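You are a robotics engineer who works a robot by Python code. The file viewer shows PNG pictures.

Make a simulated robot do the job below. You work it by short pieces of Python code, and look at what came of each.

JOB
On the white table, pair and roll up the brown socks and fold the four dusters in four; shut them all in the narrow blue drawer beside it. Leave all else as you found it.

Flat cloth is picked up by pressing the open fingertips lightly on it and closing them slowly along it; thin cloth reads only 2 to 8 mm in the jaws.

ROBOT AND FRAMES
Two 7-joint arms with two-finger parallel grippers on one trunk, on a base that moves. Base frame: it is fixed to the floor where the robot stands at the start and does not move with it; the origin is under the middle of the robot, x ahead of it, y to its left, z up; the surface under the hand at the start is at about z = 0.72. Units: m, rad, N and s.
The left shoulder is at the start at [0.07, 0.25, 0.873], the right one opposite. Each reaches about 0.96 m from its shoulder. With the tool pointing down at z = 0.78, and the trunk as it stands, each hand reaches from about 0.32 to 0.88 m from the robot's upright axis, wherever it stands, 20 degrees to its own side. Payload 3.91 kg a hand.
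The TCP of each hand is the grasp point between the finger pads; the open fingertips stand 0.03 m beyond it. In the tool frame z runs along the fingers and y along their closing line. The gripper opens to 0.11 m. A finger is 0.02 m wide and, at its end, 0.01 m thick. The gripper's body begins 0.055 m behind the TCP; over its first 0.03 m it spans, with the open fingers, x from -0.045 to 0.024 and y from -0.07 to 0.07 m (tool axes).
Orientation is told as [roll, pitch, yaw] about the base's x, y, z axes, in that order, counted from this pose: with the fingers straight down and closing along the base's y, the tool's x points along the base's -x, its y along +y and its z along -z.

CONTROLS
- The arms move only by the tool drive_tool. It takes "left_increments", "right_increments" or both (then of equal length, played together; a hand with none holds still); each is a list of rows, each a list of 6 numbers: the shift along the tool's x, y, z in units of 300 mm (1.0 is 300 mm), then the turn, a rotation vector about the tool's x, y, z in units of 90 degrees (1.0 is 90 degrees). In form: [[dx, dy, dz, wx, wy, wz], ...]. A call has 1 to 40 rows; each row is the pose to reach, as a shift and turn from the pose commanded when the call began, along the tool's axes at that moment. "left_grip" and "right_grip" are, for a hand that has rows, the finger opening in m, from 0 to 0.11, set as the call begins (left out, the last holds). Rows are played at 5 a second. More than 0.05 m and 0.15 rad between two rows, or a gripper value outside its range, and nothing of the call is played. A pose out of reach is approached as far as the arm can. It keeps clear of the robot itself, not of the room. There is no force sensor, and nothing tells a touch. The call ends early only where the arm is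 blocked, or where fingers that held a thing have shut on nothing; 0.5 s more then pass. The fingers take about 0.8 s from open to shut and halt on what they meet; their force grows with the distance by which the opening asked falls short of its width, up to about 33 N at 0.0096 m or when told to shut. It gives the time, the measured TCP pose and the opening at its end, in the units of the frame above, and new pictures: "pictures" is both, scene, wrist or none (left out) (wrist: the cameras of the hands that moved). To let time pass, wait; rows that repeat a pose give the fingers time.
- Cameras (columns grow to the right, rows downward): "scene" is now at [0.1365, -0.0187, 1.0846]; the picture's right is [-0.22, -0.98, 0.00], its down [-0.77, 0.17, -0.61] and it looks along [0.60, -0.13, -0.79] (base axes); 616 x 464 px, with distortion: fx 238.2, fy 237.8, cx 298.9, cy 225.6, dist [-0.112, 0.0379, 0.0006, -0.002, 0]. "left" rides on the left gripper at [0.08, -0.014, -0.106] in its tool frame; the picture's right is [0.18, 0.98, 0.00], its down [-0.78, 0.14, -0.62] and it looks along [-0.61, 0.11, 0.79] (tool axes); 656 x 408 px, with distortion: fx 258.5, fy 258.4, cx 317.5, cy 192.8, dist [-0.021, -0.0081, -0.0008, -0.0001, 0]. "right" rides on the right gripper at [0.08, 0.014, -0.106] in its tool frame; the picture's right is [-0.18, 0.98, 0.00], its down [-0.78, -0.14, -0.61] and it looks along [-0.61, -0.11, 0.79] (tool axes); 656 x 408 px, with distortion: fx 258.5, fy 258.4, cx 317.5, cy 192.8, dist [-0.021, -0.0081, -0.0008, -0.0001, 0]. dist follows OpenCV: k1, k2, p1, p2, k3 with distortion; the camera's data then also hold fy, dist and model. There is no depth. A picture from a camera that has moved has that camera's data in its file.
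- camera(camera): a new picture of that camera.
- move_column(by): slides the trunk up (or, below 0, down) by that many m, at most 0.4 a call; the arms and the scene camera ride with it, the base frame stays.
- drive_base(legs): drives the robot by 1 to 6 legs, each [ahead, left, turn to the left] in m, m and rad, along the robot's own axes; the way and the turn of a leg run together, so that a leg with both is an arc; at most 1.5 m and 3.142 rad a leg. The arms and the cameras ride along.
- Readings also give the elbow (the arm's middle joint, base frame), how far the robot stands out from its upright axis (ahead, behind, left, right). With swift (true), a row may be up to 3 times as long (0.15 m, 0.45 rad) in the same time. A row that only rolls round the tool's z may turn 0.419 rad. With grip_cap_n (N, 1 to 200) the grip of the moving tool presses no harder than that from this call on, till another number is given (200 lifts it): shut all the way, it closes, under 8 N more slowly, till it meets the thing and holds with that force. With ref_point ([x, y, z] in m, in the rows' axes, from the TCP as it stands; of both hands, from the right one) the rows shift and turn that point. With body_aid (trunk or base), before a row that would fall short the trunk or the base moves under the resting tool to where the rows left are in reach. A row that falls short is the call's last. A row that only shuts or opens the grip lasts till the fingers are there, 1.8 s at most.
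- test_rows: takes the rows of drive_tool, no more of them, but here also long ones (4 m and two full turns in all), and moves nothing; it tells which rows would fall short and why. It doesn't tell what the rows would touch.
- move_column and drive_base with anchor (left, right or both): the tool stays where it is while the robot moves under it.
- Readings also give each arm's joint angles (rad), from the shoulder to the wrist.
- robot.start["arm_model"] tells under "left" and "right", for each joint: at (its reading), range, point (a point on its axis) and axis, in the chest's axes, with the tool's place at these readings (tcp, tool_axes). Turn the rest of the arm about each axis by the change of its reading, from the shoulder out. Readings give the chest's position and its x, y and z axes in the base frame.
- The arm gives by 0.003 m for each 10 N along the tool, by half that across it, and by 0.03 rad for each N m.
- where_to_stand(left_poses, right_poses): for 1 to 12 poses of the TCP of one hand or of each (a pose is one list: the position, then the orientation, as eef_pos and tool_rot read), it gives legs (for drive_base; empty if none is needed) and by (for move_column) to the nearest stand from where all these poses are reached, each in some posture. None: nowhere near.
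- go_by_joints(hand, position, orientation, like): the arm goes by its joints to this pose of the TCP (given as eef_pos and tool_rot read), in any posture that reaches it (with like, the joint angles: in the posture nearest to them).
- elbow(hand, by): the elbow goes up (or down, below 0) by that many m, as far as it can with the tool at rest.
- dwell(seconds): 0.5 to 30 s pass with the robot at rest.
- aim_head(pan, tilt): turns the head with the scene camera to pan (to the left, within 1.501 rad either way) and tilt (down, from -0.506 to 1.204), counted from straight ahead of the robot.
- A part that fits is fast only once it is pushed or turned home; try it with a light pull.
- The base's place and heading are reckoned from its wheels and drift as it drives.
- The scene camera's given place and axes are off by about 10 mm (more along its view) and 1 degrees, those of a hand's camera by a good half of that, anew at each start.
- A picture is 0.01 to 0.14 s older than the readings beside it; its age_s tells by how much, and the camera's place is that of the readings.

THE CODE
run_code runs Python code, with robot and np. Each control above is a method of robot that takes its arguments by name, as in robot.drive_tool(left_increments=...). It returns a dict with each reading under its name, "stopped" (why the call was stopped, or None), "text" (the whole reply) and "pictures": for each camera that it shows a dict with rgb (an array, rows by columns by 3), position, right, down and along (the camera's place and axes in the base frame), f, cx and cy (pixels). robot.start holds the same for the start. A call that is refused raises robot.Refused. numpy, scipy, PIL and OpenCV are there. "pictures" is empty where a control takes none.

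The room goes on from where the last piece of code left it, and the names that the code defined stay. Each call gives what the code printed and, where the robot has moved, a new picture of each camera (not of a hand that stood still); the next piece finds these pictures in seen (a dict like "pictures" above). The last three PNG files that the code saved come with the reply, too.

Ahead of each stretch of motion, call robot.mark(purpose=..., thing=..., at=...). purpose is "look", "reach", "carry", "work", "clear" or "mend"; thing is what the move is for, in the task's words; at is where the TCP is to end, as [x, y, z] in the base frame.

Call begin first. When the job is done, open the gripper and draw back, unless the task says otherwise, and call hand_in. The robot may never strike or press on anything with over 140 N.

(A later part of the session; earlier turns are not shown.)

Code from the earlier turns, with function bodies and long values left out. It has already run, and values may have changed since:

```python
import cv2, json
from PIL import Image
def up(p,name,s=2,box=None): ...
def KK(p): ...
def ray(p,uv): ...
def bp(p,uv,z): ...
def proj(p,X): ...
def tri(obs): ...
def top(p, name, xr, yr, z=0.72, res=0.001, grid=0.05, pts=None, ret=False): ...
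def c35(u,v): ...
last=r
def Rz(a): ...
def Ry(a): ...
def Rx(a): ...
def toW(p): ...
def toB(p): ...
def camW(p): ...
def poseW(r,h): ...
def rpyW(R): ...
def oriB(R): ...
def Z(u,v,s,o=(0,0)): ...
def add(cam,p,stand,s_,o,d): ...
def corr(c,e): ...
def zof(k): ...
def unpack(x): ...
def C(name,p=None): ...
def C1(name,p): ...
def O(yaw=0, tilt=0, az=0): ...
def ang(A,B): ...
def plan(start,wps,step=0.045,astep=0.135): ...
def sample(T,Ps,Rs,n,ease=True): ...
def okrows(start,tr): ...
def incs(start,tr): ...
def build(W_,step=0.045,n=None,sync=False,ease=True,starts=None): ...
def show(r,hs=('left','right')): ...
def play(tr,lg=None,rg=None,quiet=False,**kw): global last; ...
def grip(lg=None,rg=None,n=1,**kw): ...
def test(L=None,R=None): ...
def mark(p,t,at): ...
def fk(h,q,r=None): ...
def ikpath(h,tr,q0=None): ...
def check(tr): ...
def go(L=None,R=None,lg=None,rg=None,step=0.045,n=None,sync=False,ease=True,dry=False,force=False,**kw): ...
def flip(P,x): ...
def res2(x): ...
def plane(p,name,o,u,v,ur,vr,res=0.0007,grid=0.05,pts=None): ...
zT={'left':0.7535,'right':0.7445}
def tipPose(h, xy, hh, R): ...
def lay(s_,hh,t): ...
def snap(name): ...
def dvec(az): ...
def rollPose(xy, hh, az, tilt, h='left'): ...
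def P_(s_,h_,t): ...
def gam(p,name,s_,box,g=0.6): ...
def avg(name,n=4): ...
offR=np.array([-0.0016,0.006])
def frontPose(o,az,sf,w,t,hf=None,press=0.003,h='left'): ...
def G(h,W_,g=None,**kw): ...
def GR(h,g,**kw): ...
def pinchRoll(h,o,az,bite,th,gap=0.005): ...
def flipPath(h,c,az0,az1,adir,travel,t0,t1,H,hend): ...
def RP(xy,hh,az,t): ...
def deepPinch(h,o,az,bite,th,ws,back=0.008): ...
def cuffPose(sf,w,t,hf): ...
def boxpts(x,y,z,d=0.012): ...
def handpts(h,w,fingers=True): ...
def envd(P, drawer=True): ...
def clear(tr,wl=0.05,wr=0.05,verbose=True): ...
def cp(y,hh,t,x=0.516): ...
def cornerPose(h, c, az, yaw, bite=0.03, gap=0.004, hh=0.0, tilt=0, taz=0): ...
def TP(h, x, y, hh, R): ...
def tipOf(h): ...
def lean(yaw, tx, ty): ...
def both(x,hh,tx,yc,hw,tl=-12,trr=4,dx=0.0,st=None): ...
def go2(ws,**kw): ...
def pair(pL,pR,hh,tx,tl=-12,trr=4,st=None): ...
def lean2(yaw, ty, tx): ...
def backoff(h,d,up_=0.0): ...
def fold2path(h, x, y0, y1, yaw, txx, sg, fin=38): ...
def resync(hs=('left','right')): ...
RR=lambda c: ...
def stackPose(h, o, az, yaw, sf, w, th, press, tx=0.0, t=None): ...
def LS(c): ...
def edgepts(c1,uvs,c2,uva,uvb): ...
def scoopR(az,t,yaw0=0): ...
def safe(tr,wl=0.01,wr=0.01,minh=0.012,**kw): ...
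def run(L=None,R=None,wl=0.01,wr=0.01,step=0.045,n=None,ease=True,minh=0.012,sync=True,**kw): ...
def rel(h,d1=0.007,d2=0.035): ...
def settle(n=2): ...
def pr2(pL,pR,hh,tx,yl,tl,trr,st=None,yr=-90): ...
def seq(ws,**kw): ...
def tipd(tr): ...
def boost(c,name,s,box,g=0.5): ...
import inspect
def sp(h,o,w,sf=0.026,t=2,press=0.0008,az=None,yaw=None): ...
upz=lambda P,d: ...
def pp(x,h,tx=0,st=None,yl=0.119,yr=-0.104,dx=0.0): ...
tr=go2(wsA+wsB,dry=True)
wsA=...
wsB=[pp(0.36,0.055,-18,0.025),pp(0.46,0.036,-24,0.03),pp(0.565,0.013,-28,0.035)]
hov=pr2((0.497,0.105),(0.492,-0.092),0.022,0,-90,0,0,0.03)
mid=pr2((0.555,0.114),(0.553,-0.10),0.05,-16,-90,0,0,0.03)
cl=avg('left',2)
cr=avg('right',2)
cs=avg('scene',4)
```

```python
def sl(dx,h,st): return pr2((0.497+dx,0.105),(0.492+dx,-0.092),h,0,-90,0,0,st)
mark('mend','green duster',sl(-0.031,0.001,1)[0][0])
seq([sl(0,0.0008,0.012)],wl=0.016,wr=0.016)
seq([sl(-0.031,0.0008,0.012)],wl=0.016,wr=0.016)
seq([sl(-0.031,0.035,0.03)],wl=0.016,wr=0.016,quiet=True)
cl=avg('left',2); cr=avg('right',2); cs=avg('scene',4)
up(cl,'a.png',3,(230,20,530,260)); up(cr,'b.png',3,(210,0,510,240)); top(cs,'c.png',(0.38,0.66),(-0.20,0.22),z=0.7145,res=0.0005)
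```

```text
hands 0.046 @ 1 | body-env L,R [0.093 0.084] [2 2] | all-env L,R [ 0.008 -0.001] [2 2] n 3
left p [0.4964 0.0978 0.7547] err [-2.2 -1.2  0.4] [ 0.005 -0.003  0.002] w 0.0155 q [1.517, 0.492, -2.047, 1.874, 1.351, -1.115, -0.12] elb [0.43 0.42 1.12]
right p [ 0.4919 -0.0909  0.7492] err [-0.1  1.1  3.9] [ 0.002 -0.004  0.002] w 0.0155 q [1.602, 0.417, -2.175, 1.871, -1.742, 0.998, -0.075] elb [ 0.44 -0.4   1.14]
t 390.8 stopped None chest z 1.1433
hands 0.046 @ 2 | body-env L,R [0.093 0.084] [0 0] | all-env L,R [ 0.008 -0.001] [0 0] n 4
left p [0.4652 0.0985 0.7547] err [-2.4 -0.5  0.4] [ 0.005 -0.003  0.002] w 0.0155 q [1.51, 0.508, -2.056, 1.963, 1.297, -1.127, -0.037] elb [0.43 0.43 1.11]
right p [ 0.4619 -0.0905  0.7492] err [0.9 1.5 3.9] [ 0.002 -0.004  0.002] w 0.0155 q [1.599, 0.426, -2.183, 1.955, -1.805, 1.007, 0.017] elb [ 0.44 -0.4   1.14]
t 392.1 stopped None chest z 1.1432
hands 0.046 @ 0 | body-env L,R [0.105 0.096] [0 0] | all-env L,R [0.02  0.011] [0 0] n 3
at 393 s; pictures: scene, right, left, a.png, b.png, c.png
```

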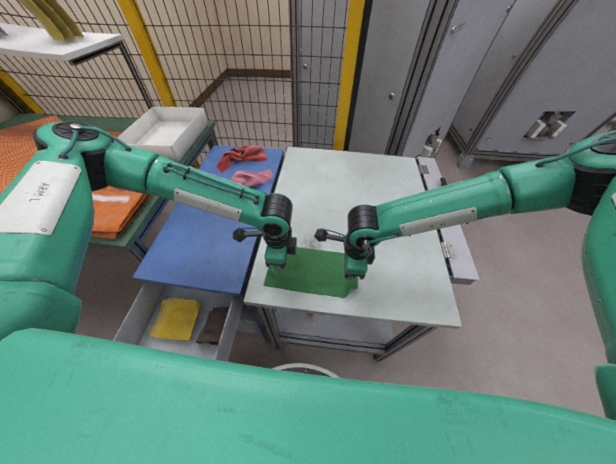

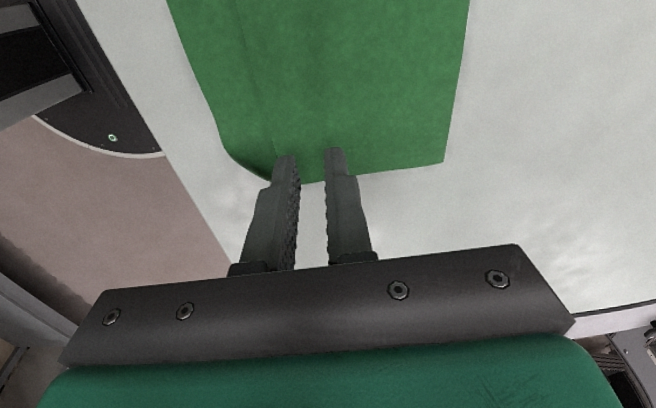

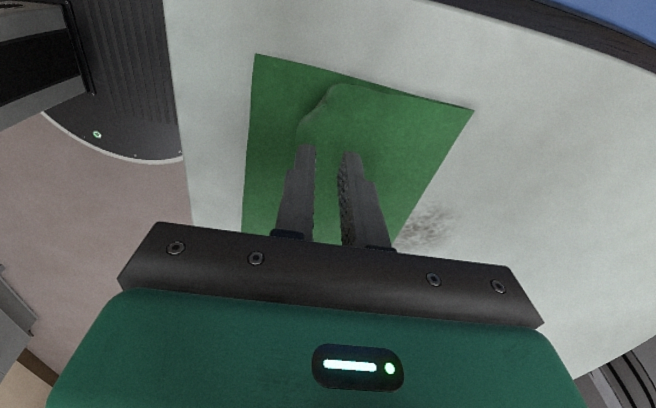

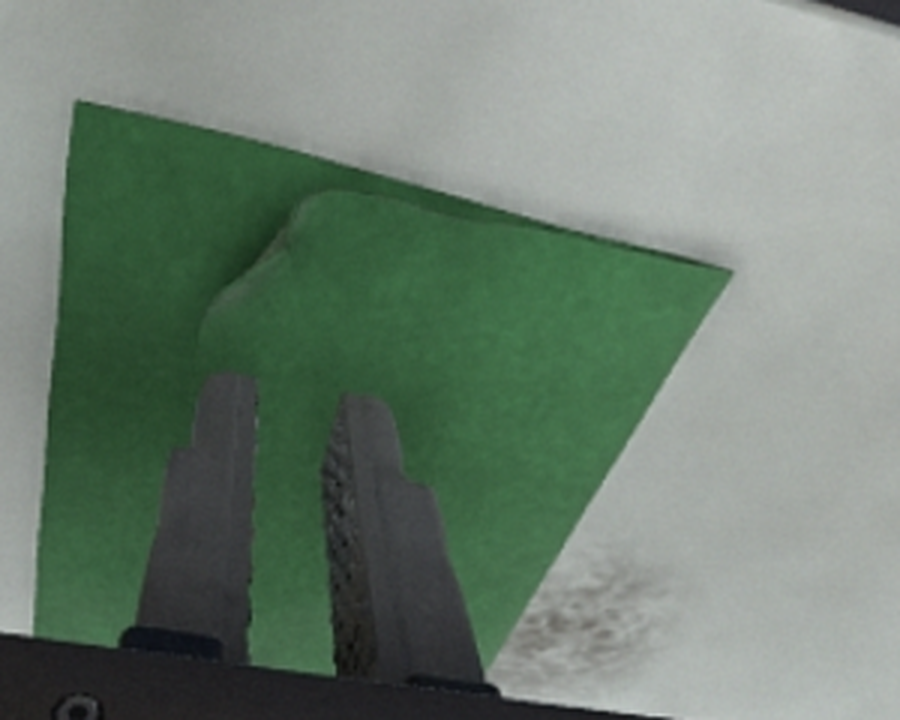

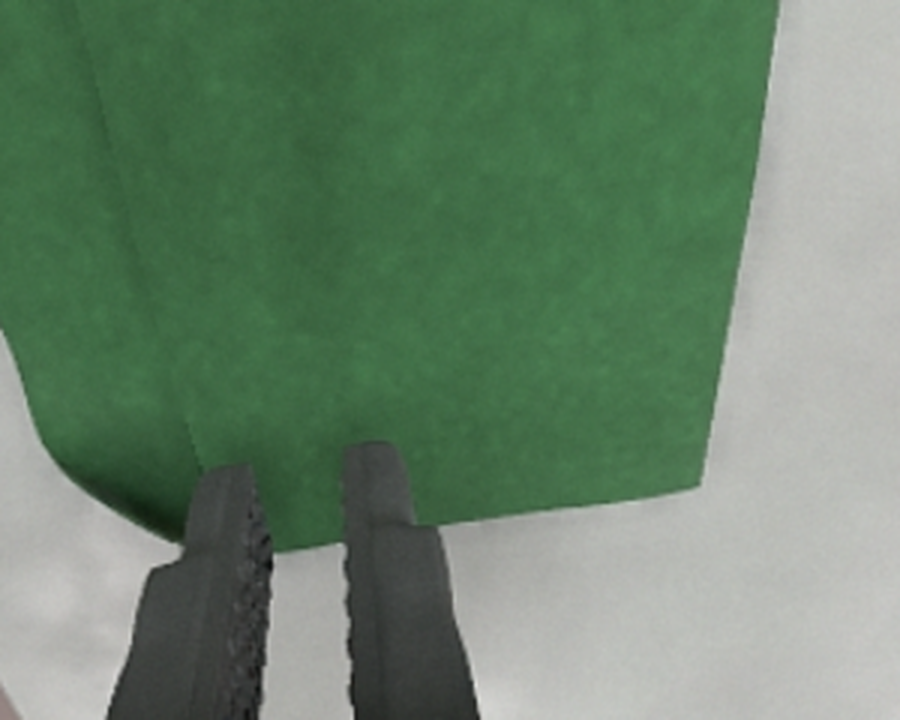

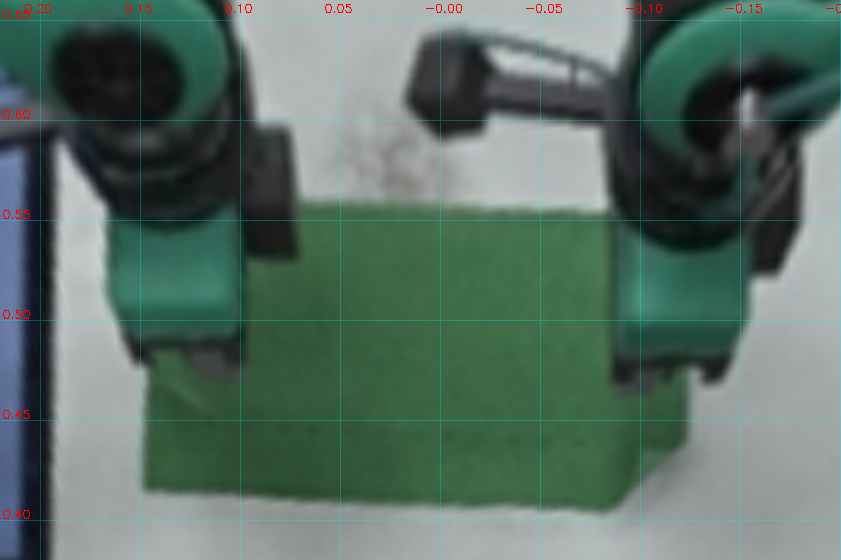

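```python
cl=avg('left',8); cs=avg('scene',10); L_=LS(cl)
gam(cl,'a.png',12,(280,65,360,155),0.8)
for nm,(u,v,h) in dict(b1=(205,325,0.003),b2=(320,193,0.003),tip=(287,243,0.015),LL=(76,100,0.001),FLft=(732,270,0.003),e2=(35,630,0.001)).items():
    print(nm,np.round(bp(L_,Z(u,v,3,(230,20)),0.7145+h),4))
for nm,(u,v,h) in dict(FR=(701,487,0.003),curl0=(42,440,0.002),topedge=(185,420,0.003),topedge2=(75,0,0.003),low=(2,335,0.001)).items():
    print(nm,np.round(bp(cr,Z(u,v,3,(210,0)),0.7145+h),4))
uv=proj(cs,np.array([0.455,0.127,0.72])); print(uv); gam(cs,'b.png',20,(int(uv[0])-18,int(uv[1])-18,int(uv[0])+18,int(uv[1])+18),0.8)
```

```text
b1 [0.4447 0.1083 0.7175]
b2 [0.4641 0.1413 0.7175]
tip [0.4584 0.1338 0.7295]
LL [0.4134 0.1493 0.7155]
FLft [0.5569 0.1426 0.7175]
e2 [ 0.4063 -0.0018  0.7155]
FR [ 0.5498 -0.1248  0.7175]
curl0 [ 0.4007 -0.0858  0.7165]
topedge [ 0.4345 -0.0864  0.7175]
topedge2 [ 0.4379 -0.01    0.7175]
low [ 0.4015 -0.0615  0.7155]
[272.7432 272.8735]
at 393 s; pictures: a.png, b.png
```

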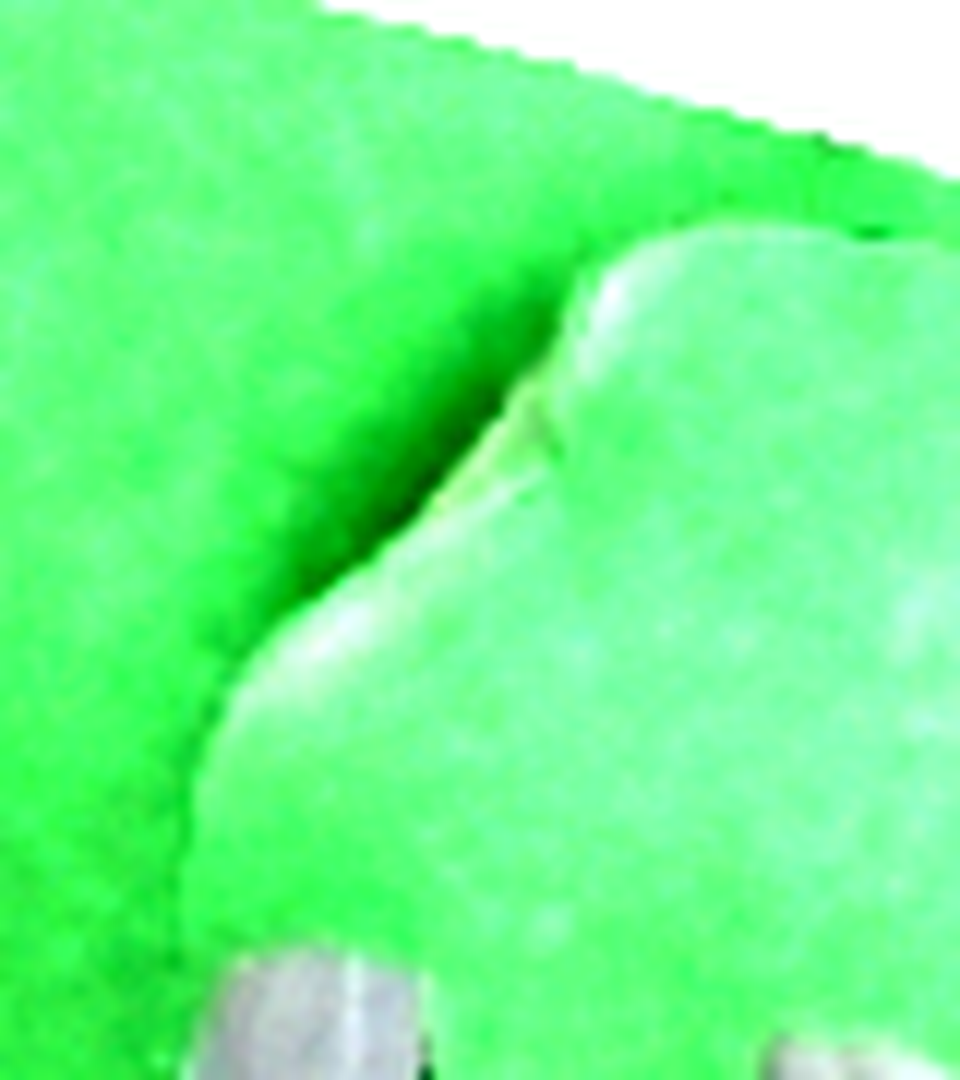

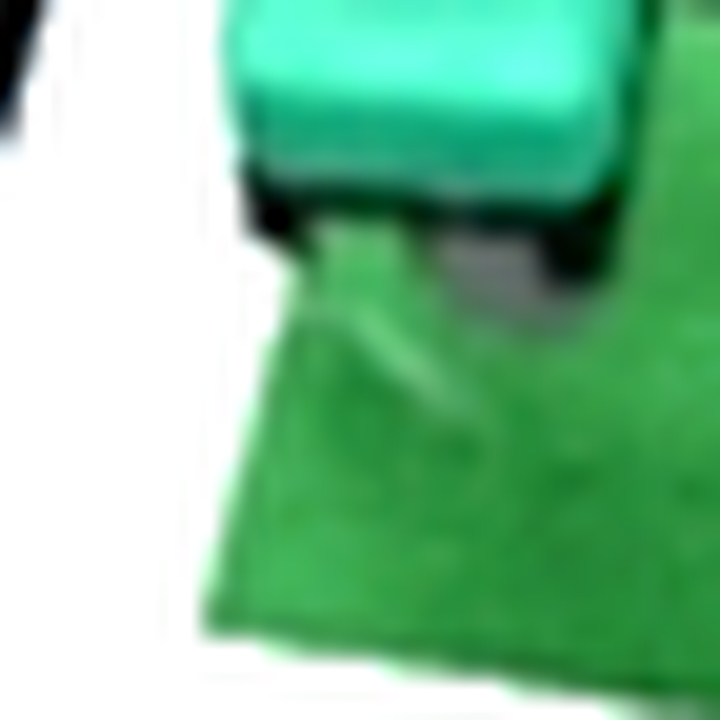

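```python
Rg=O(-123,0,0)
gl=TP('left',0.457,0.129,0.004,Rg)
pin=TP('right',0.392,-0.078,0.0015,lean(-90,-3,0))
mark('mend','green duster',gl[0])
run(L=[(*upz(gl,0.024),0.03),(*gl,0.012)],R=[(*upz(pin,0.024),0.03),(*pin,0.012)],lg=0.026,wl=0.026,wr=0.016)
r=grip(lg=0,grip_cap_n=20)
cl=avg('left',2); cr=avg('right',2)
up(cl,'a.png',3,(230,20,530,260)); up(cr,'b.png',3,(210,0,510,240))
```

```text
hands 0.046 @ 0 | body-env L,R [0.097 0.081] [7 7] | all-env L,R [ 0.011 -0.001] [7 7] n 8
left p [0.4565 0.1227 0.7578] err [-2.1 -0.3  0.3] [ 0.     0.    -0.001] w 0.0255 q [1.562, 0.557, -2.121, 2.014, 1.299, -1.079, -0.62] elb [0.42 0.45 1.13]
right p [ 0.393  -0.0768  0.7495] err [-0.6  1.2  3.5] [ 0.006 -0.008 -0.005] w 0.0155 q [1.576, 0.396, -2.189, 2.091, -1.862, 1.03, 0.197] elb [ 0.45 -0.39  1.13]
t 395.1 stopped None chest z 1.1423
left p [0.4566 0.1225 0.7582] err [-2.  -0.5  0.7] [-0.001 -0.002 -0.001] w 0.0019 q [1.562, 0.557, -2.119, 2.016, 1.299, -1.08, -0.618] elb [0.42 0.45 1.13]
t 396.7 stopped None chest z 1.1421
at 397 s; pictures: scene, right, left, a.png, b.png
```

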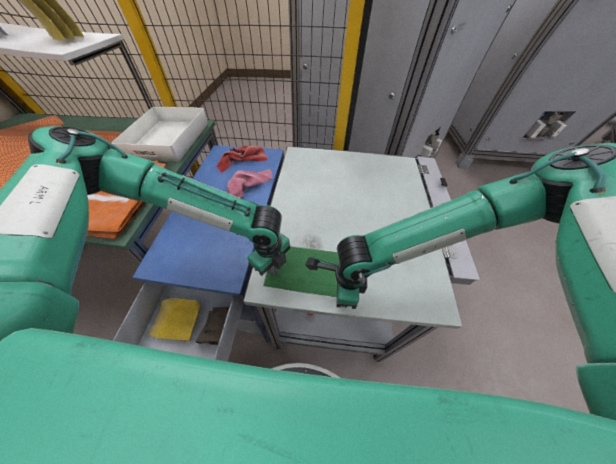

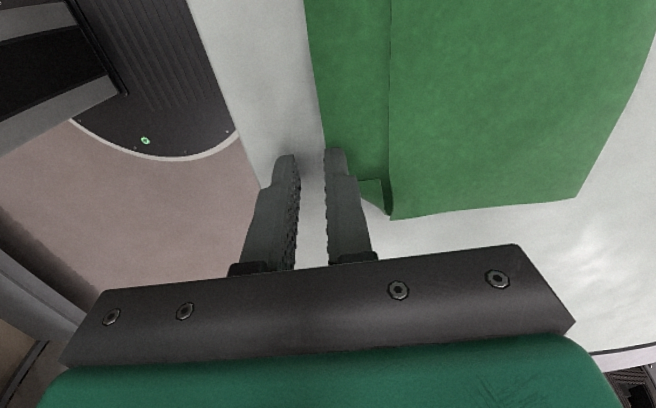

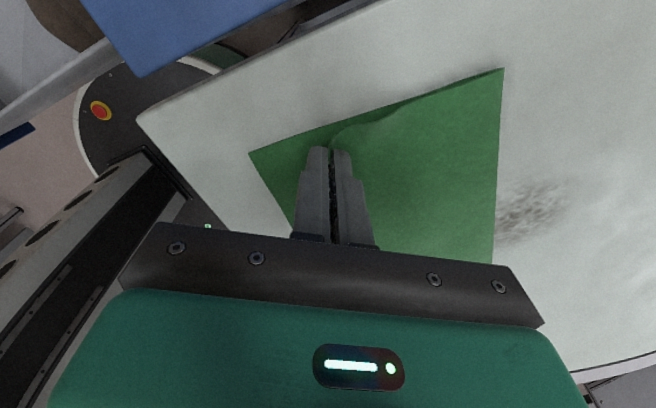

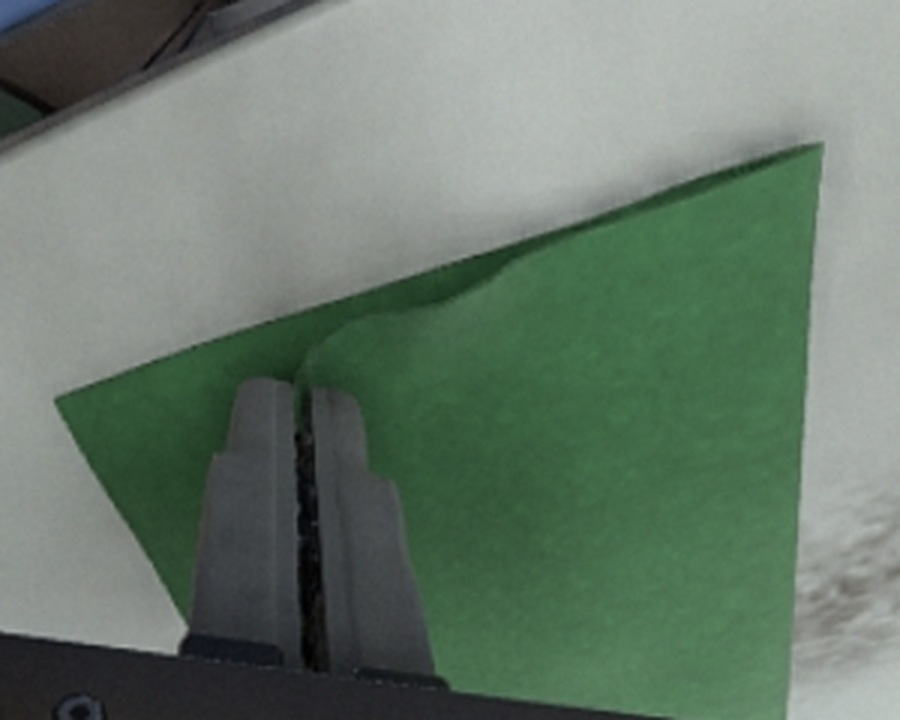

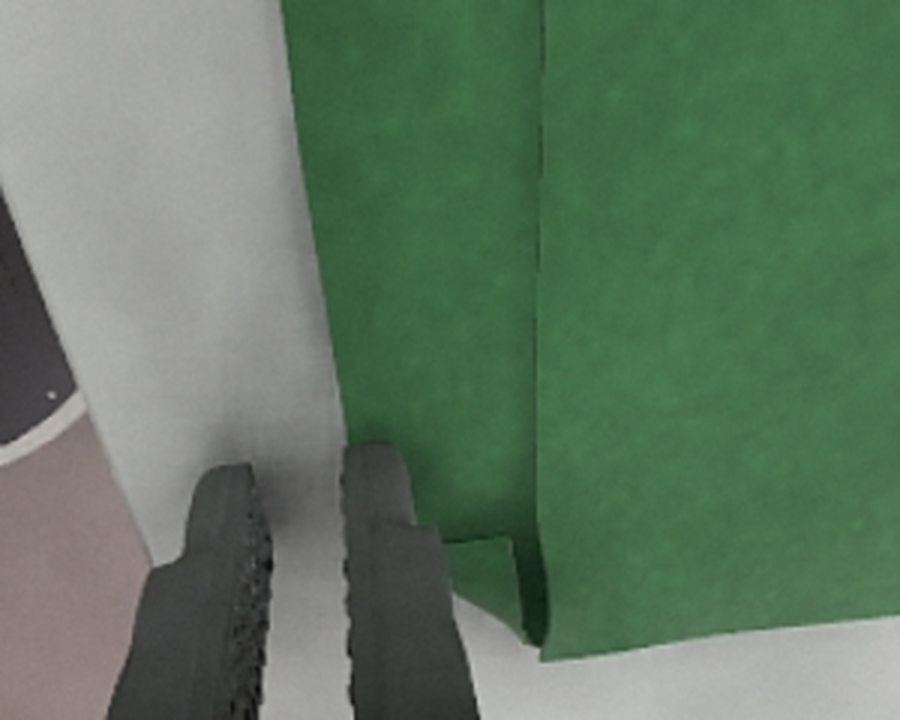

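```python
Lw=[(*TP('left',0.452,0.130,0.03,O(-123,10,-33)),0.02),(*TP('left',0.433,0.135,0.026,O(-123,22,-33)),0.015),(*TP('left',0.4245,0.139,0.011,O(-123,32,-33)),0.015)]
mark('mend','green duster',Lw[-1][0])
run(L=Lw,wl=0.004,wr=0.016)
cl=avg('left',2); cr=avg('right',2); cs=avg('scene',4)
up(cl,'a.png',3,(230,20,530,260)); up(cr,'b.png',2,(230,0,650,240)); top(cs,'c.png',(0.36,0.62),(-0.20,0.22),z=0.7145,res=0.0005)
```

```text
hands 0.047 @ 2 | body-env L,R [0.056 0.081] [5 0] | all-env L,R [ 0.012 -0.001] [5 0] n 6
left p [0.4114 0.1407 0.7599] err [-1.4 -1.  -0. ] [ 0.002  0.    -0.005] w 0.0019 q [1.367, 0.833, -2.147, 2.337, 0.326, -0.997, -0.19] elb [0.34 0.53 1.07]
t 399.1 stopped None chest z 1.142
at 399 s; pictures: scene, left, a.png, b.png, c.png
```

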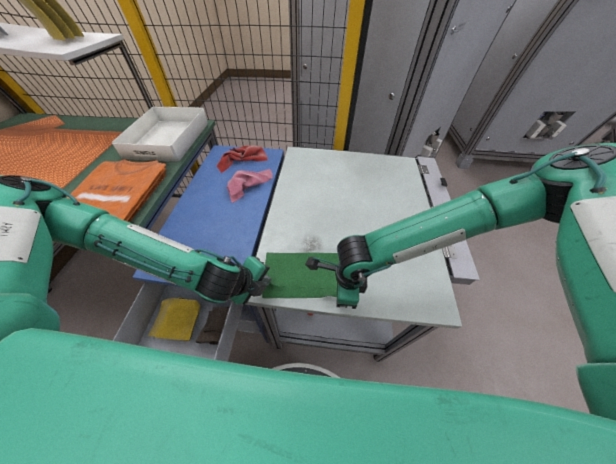

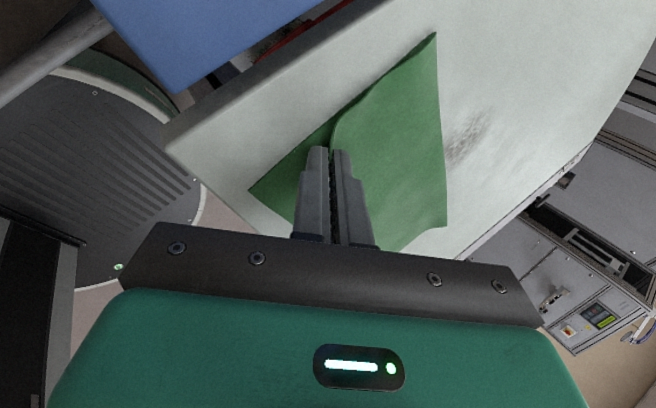

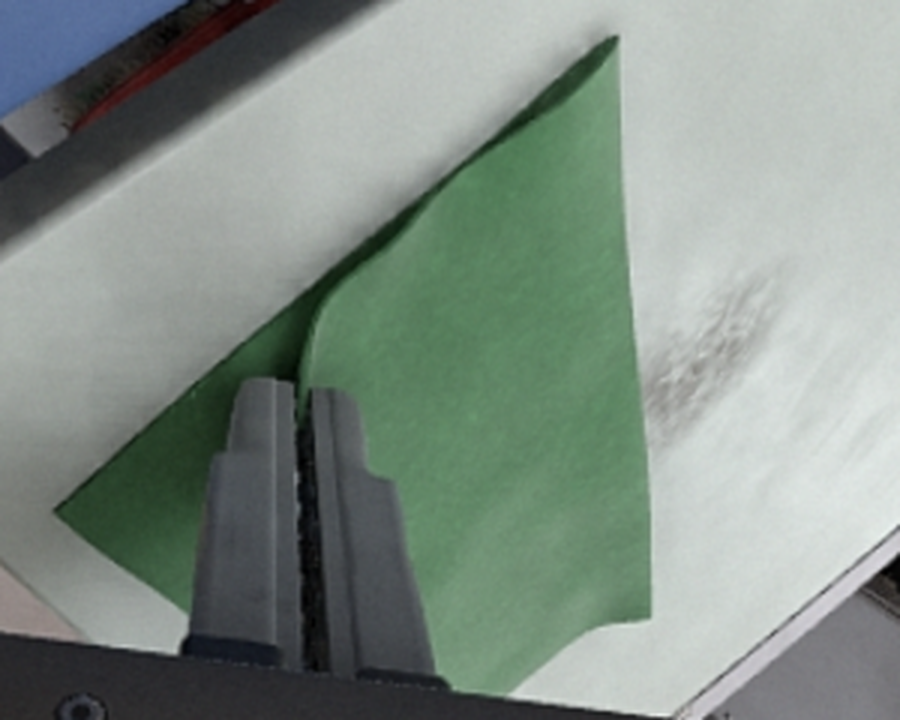

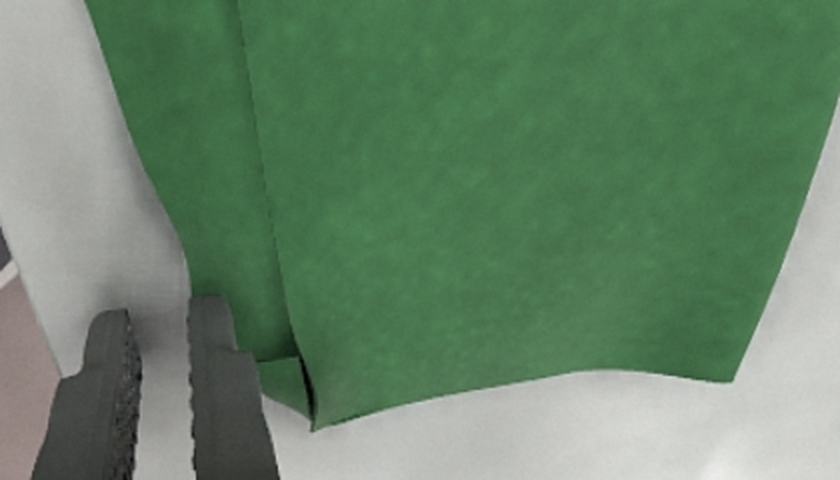

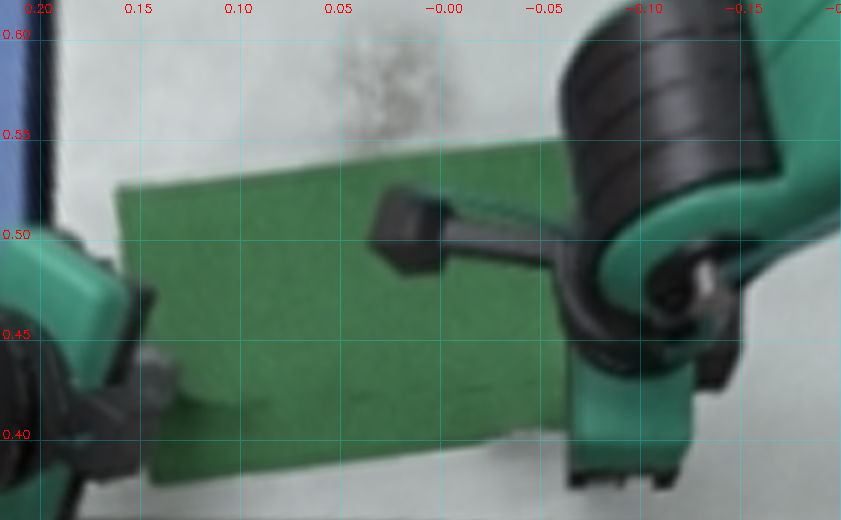

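```python
pL=(np.array([0.56,0.06,1.115]),O(-90,30,290)); pRw=(np.array([0.585,-0.20,0.935]),O(-90,63,90))
Lw=[TP('left',0.435,0.135,0.05,O(-120,28,-38)),TP('left',0.49,0.10,0.19,O(-105,28,-55)),(*pL,0.035)]
Rw=[TP('right',0.40,-0.10,0.06,lean(-90,-3,10)),TP('right',0.49,-0.19,0.14,lean(-90,0,40)),(*pRw,0.035)]
tr=go(L=Lw,R=Rw,sync=True,dry=True); clear(tr,0.004,0.04)
for h in tr:
    q=np.degrees([a[0] for a in ikpath(h,tr[h])]); print(h,np.round(q.min(0)),np.round(q.max(0)),np.round(q[-1]))
```

```text
12 every row is in reach
hands 0.076 @ 0 | body-env L,R [0.066 0.094] [0 0] | all-env L,R [0.021 0.013] [0 0] n 12
left [  80.   39. -123.  108.   23.  -61.  -22.] [113.  48. -98. 134. 110. -51. -12.] [113.  39. -98. 108. 110. -61. -22.]
right [  82.   26. -125.   97. -105.   42.  -85.] [ 99.  63. -98. 127. -30.  57.   8.] [ 82.  59. -98.  97. -30.  49. -85.]
at 399 s; pictures: scene
```

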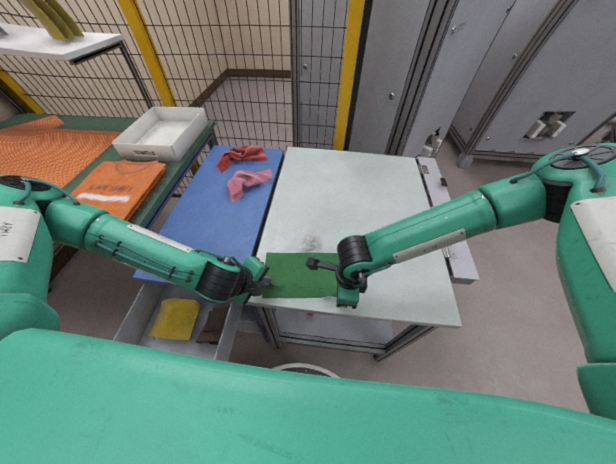

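```python
mark('mend','green duster',pL[0])
run(L=Lw,R=Rw,rg=0.04,wl=0.004,wr=0.04,step=0.04)
robot.dwell(seconds=1.0)
cr=avg('right',2); cs=avg('scene',3)
up(cr,'a.png',1.6); up(cs,'b.png',5,(220,100,400,290))
```

```text
hands 0.074 @ 0 | body-env L,R [0.064 0.092] [0 0] | all-env L,R [0.019 0.01 ] [0 0] n 13
left p [0.5579 0.0585 1.1149] err [-2.1 -1.5 -0.1] [-0.    -0.004 -0.004] w 0.0019 q [1.96, 0.688, -1.682, 1.902, 1.906, -1.079, -0.375] elb [0.37 0.49 1.26]
right p [ 0.5839 -0.2003  0.937 ] err [-1.1 -0.3  2. ] [ 0.001 -0.004 -0.001] w 0.0403 q [1.429, 1.035, -1.682, 1.716, -0.543, 0.848, -1.459] elb [ 0.29 -0.59  1.11]
t 402.8 stopped None chest z 1.1418
at 407 s; pictures: scene, right, left, a.png, b.png
```

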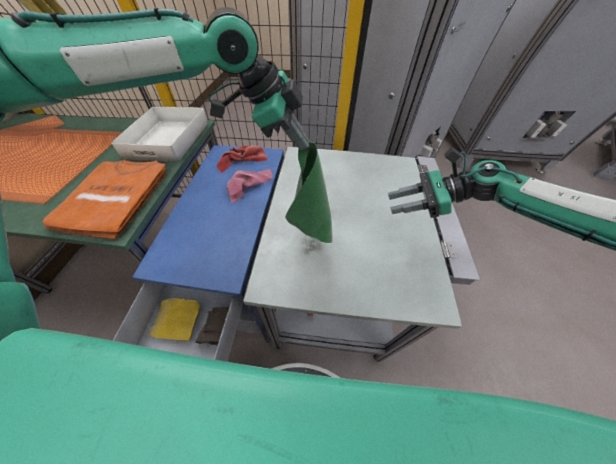

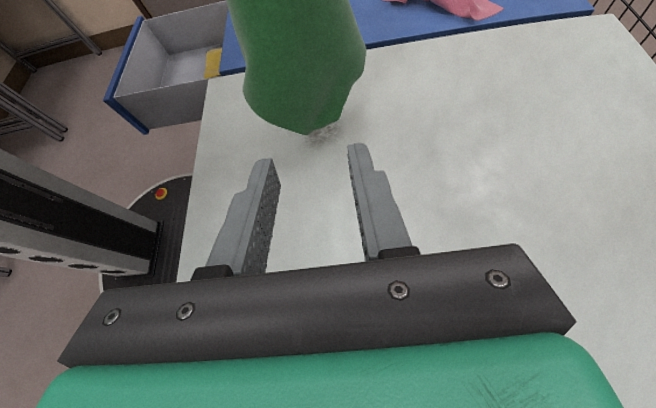

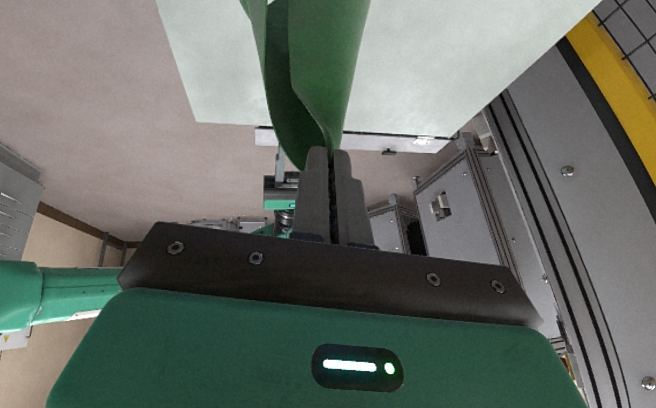

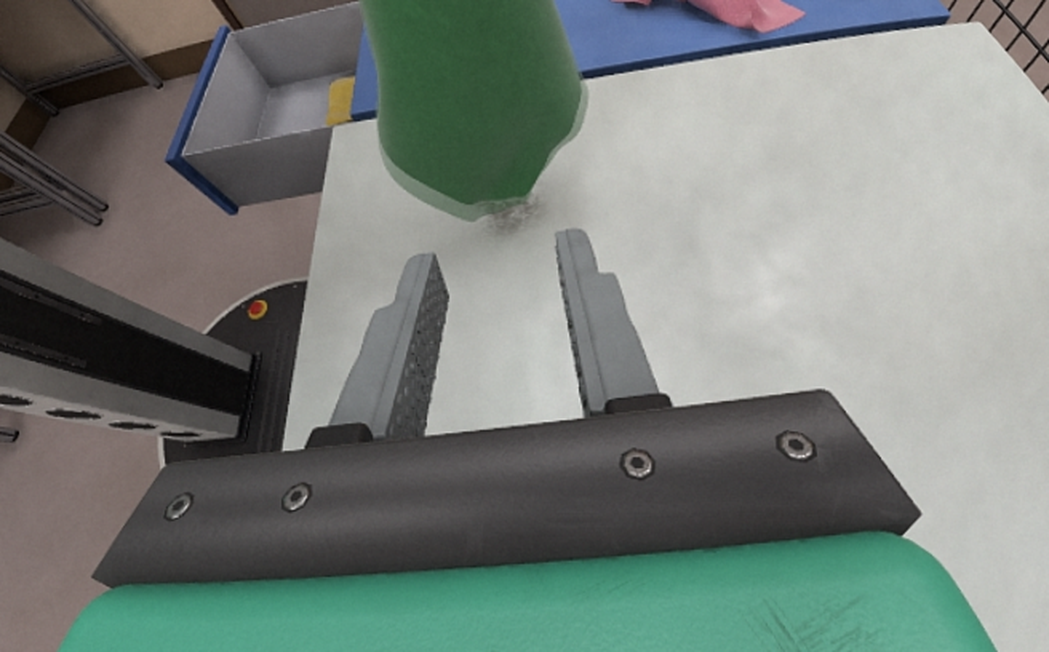

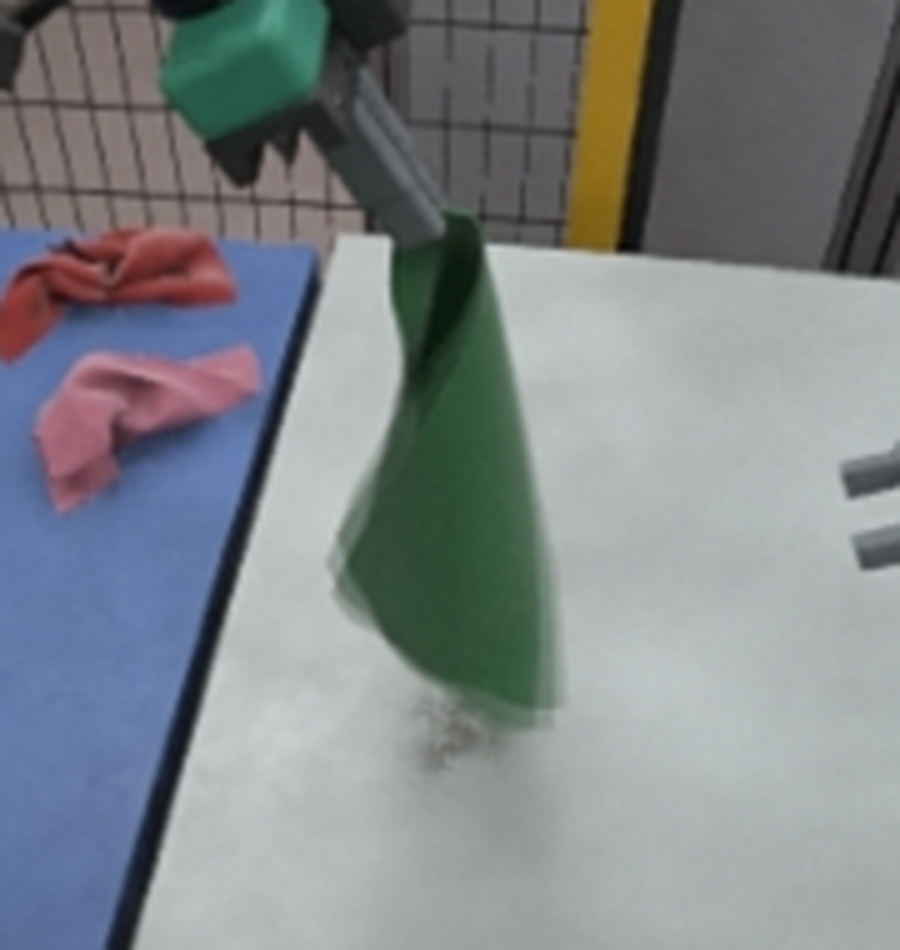

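```python
robot.dwell(seconds=3.0)
cr=snap('right'); cs=snap('scene'); cl=snap('left')
up(cl,'a.png',3,(200,0,420,200)); gam(cs,'b.png',8,(270,130,350,260),0.7); up(cr,'c.png',3,(200,0,420,200))
```

```text
at 415 s; pictures: scene, a.png, b.png, c.png
```

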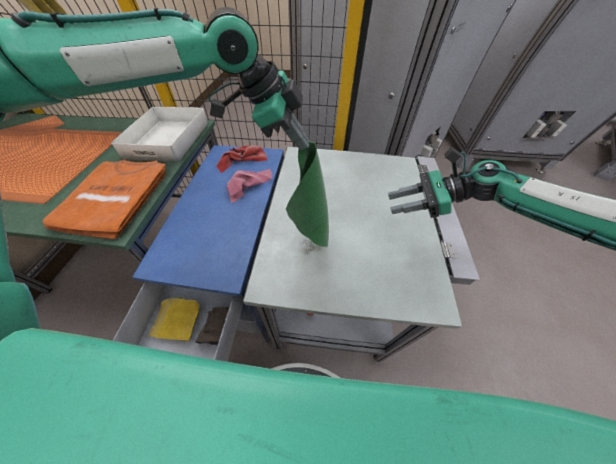

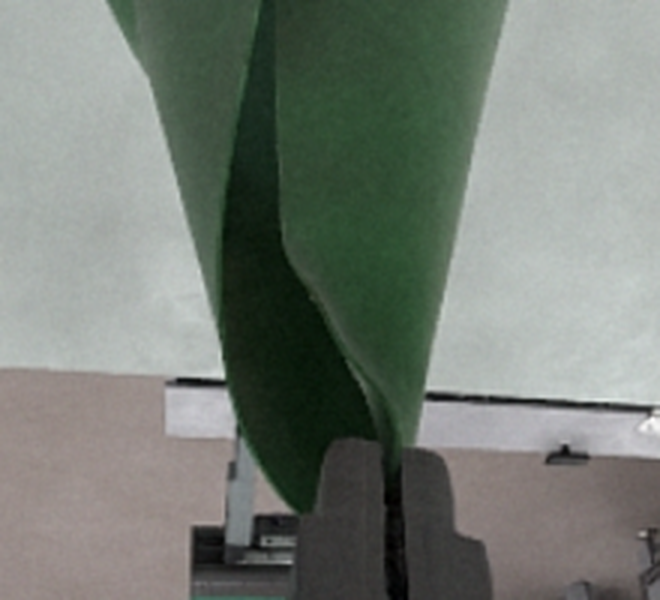

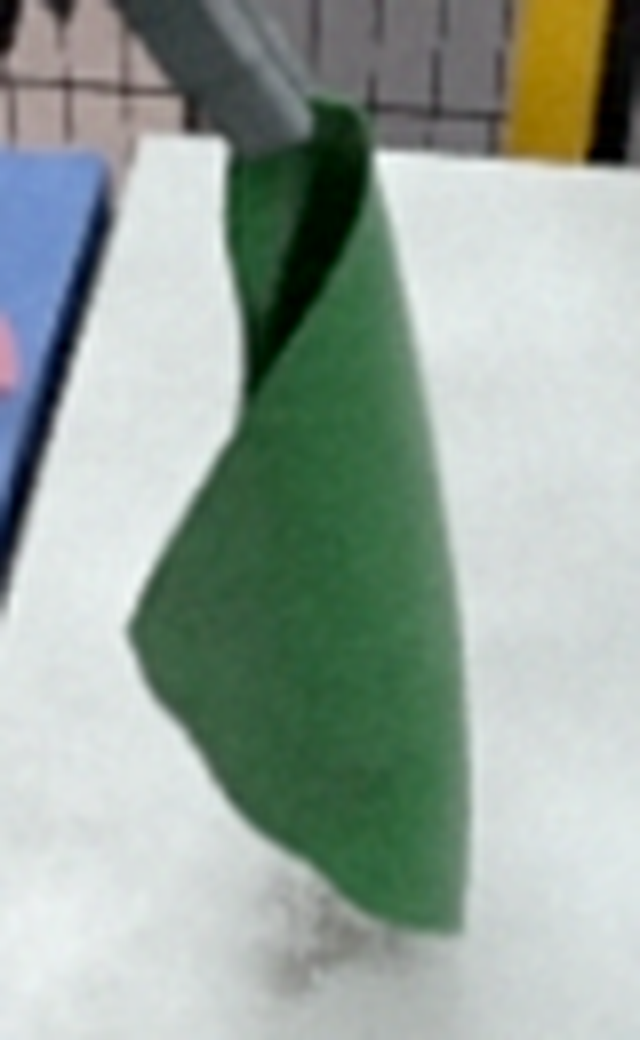

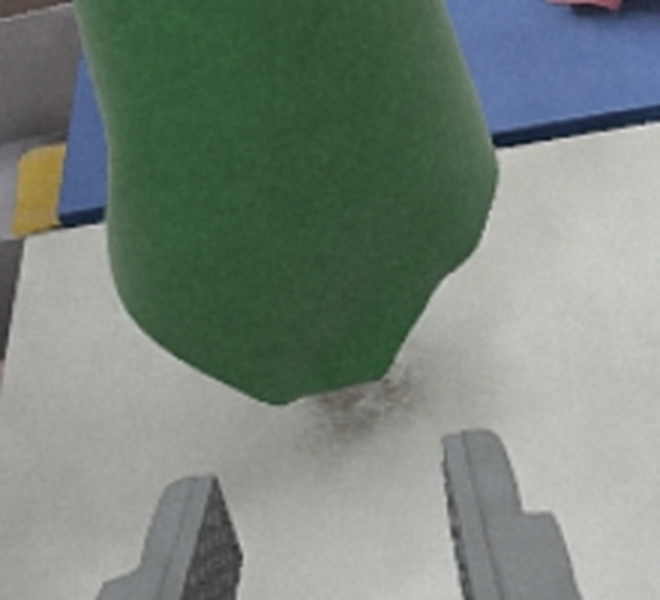

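```python
tl=tipOf('left'); print(tl)
Lw=[(*TP('left',0.565,0.055,0.372,O(-30,12,330)),0.02),(*TP('left',0.565,0.055,0.352,O(30,0,0)),0.02)]
tr=go(L=Lw,dry=True,n=20); clear(tr,0.004,0.04)
q=np.degrees([a[0] for a in ikpath('left',tr['left'])]); print(np.round(q.min(0)),np.round(q.max(0)),np.round(q[-1]))
mark('mend','green duster',Lw[-1][0])
safe(tr,0.004,0.04)
robot.dwell(seconds=2.0)
cr=snap('right'); cs=snap('scene'); cl=snap('left')
gam(cs,'b.png',8,(260,130,350,260),0.7); up(cr,'c.png',3,(200,0,420,200))
```

```text
[0.5635 0.0519 0.3655]
20 every row is in reach
hands 0.235 @ 18 | body-env L,R [0.425 0.204] [0 0] | all-env L,R [0.359 0.196] [19  0] n 20
[ 113.   20. -116.   94.  107.  -78.  -19.] [127.  39. -97. 108. 124. -62.  93.] [ 127.   20. -116.   94.  124.  -78.   93.]
hands 0.235 @ 18 | body-env L,R [0.425 0.204] [0 0] | all-env L,R [0.359 0.196] [19  0] n 20
left p [0.5647 0.0475 1.1057] err [-1.9 -1.5  0.2] [ 0.    -0.004  0.   ] w 0.0019 q [2.217, 0.347, -2.018, 1.66, 2.161, -1.354, 1.634] elb [0.38 0.37 1.36]
t 419.2 stopped None chest z 1.1416
at 423 s; pictures: scene, left, b.png, c.png
```

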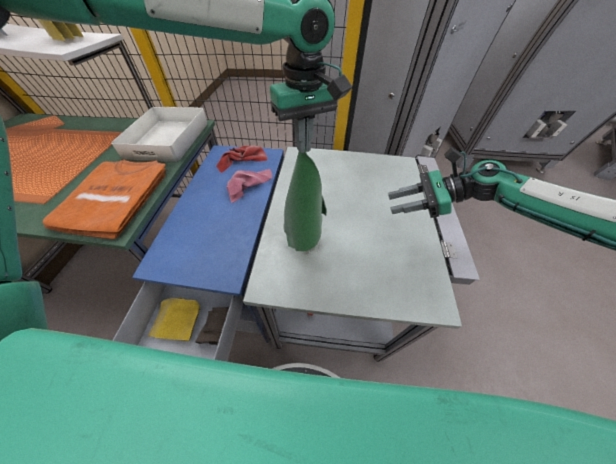

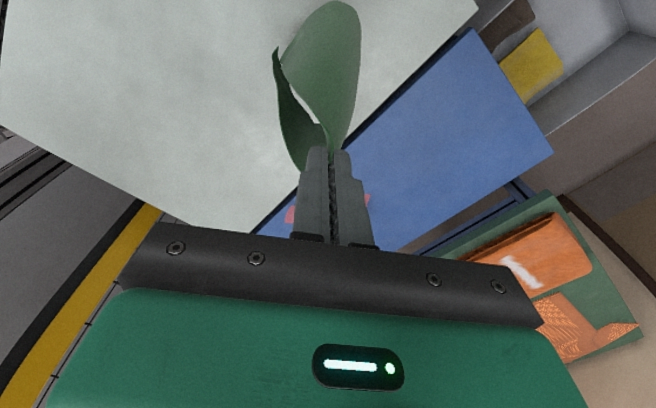

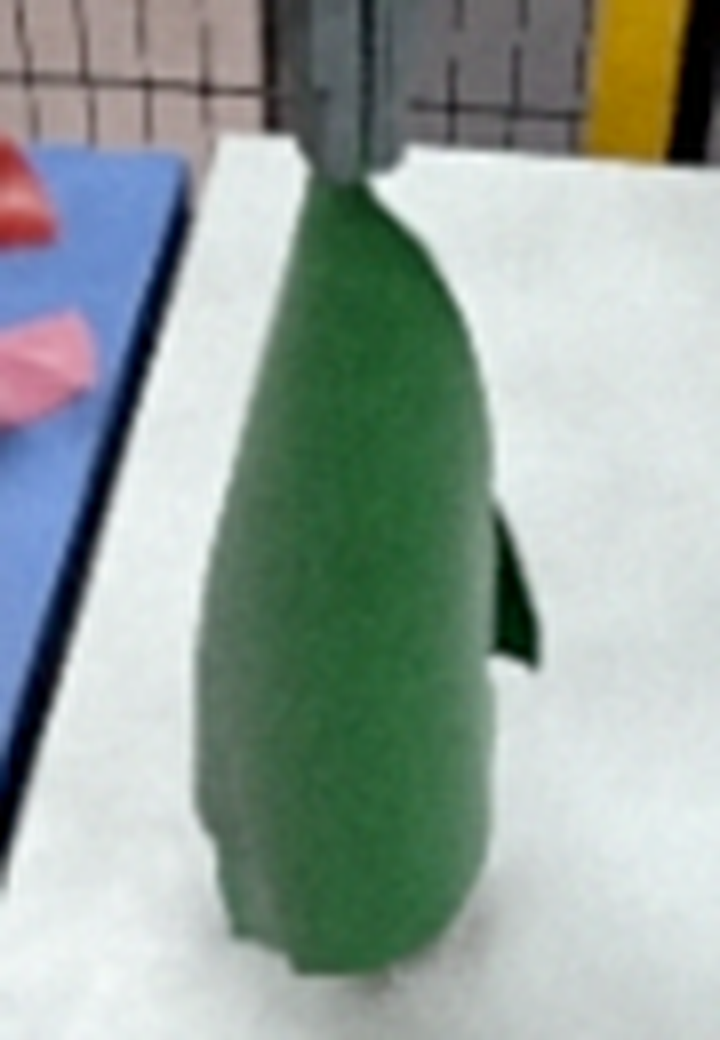

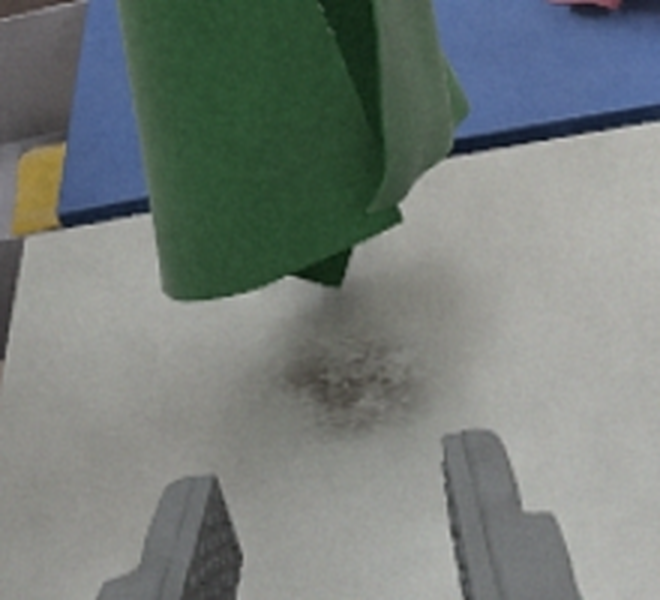

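```python
obs=[]
for i in range(3):
    cr=snap('right'); cl=snap('left'); cs=snap('scene'); obs.append((cr,cl,cs))
im=np.vstack([np.hstack([cv2.resize(o[0]['rgb'][20:110,290:370],None,fx=4,fy=4,interpolation=cv2.INTER_CUBIC),cv2.resize(o[1]['rgb'][20:110,250:330],None,fx=4,fy=4,interpolation=cv2.INTER_CUBIC),cv2.resize(o[2]['rgb'][170:260,270:350],None,fx=4,fy=4,interpolation=cv2.INTER_CUBIC)]) for o in obs])
Image.fromarray((255*(im/255.)**0.75).astype(np.uint8)).save('a.png')
```

```text
at 423 s; pictures: a.png
```

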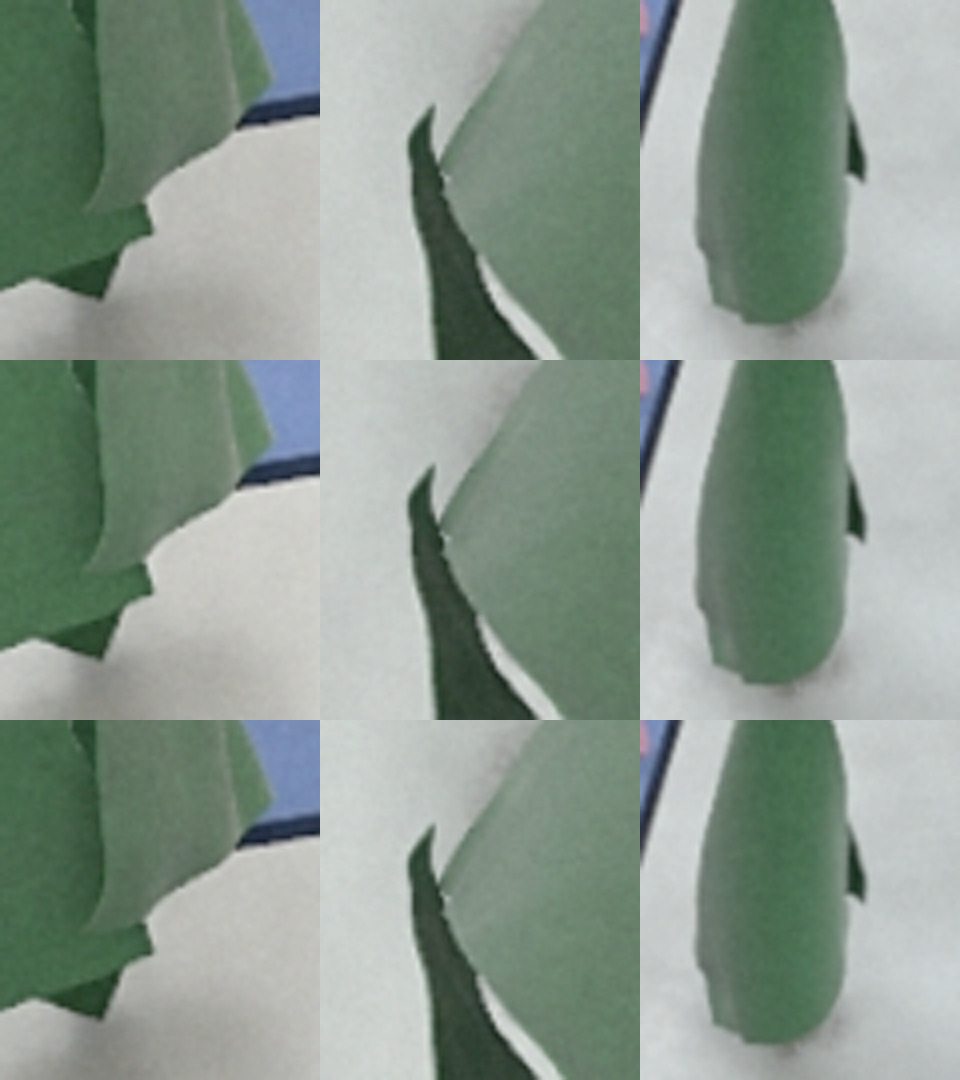

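```python
cr,cl,cs=obs[0]; L_=LS(cl)
uR=lambda u,v:Z(u,v,4,(290,20)); uL=lambda u,v:Z(u-320,v,4,(250,20)); uS=lambda u,v:Z(u-640,v,4,(270,170))
TR_,e=tri([(cr,uR(84,213)),(L_,uL(433,103)),(cs,uS(866,184))]); print('TR',np.round(TR_,4),e)
print('TR r+s',tri([(cr,uR(84,213)),(cs,uS(866,184))]))
LL_,e=tri([(cr,uR(153,233)),(L_,uL(441,168))]); print('LL',np.round(LL_,4),e)
print('edge pt',tri([(cr,uR(104,165)),(L_,uL(409,148))]))
print('top',tipOf('left')+[0,0,0.7145], np.linalg.norm(TR_-tipOf('left')-[0,0,0.7145]))
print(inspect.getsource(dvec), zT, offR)
```

```text
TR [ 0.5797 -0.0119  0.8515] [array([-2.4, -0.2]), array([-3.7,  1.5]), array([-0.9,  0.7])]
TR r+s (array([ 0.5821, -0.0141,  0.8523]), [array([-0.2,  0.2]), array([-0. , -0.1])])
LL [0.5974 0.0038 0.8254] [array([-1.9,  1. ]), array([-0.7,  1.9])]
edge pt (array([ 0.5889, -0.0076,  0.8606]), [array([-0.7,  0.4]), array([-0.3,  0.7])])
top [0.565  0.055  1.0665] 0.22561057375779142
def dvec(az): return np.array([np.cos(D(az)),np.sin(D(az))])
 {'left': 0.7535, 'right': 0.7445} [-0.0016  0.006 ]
at 423 s; pictures: none, as the robot has not moved
```

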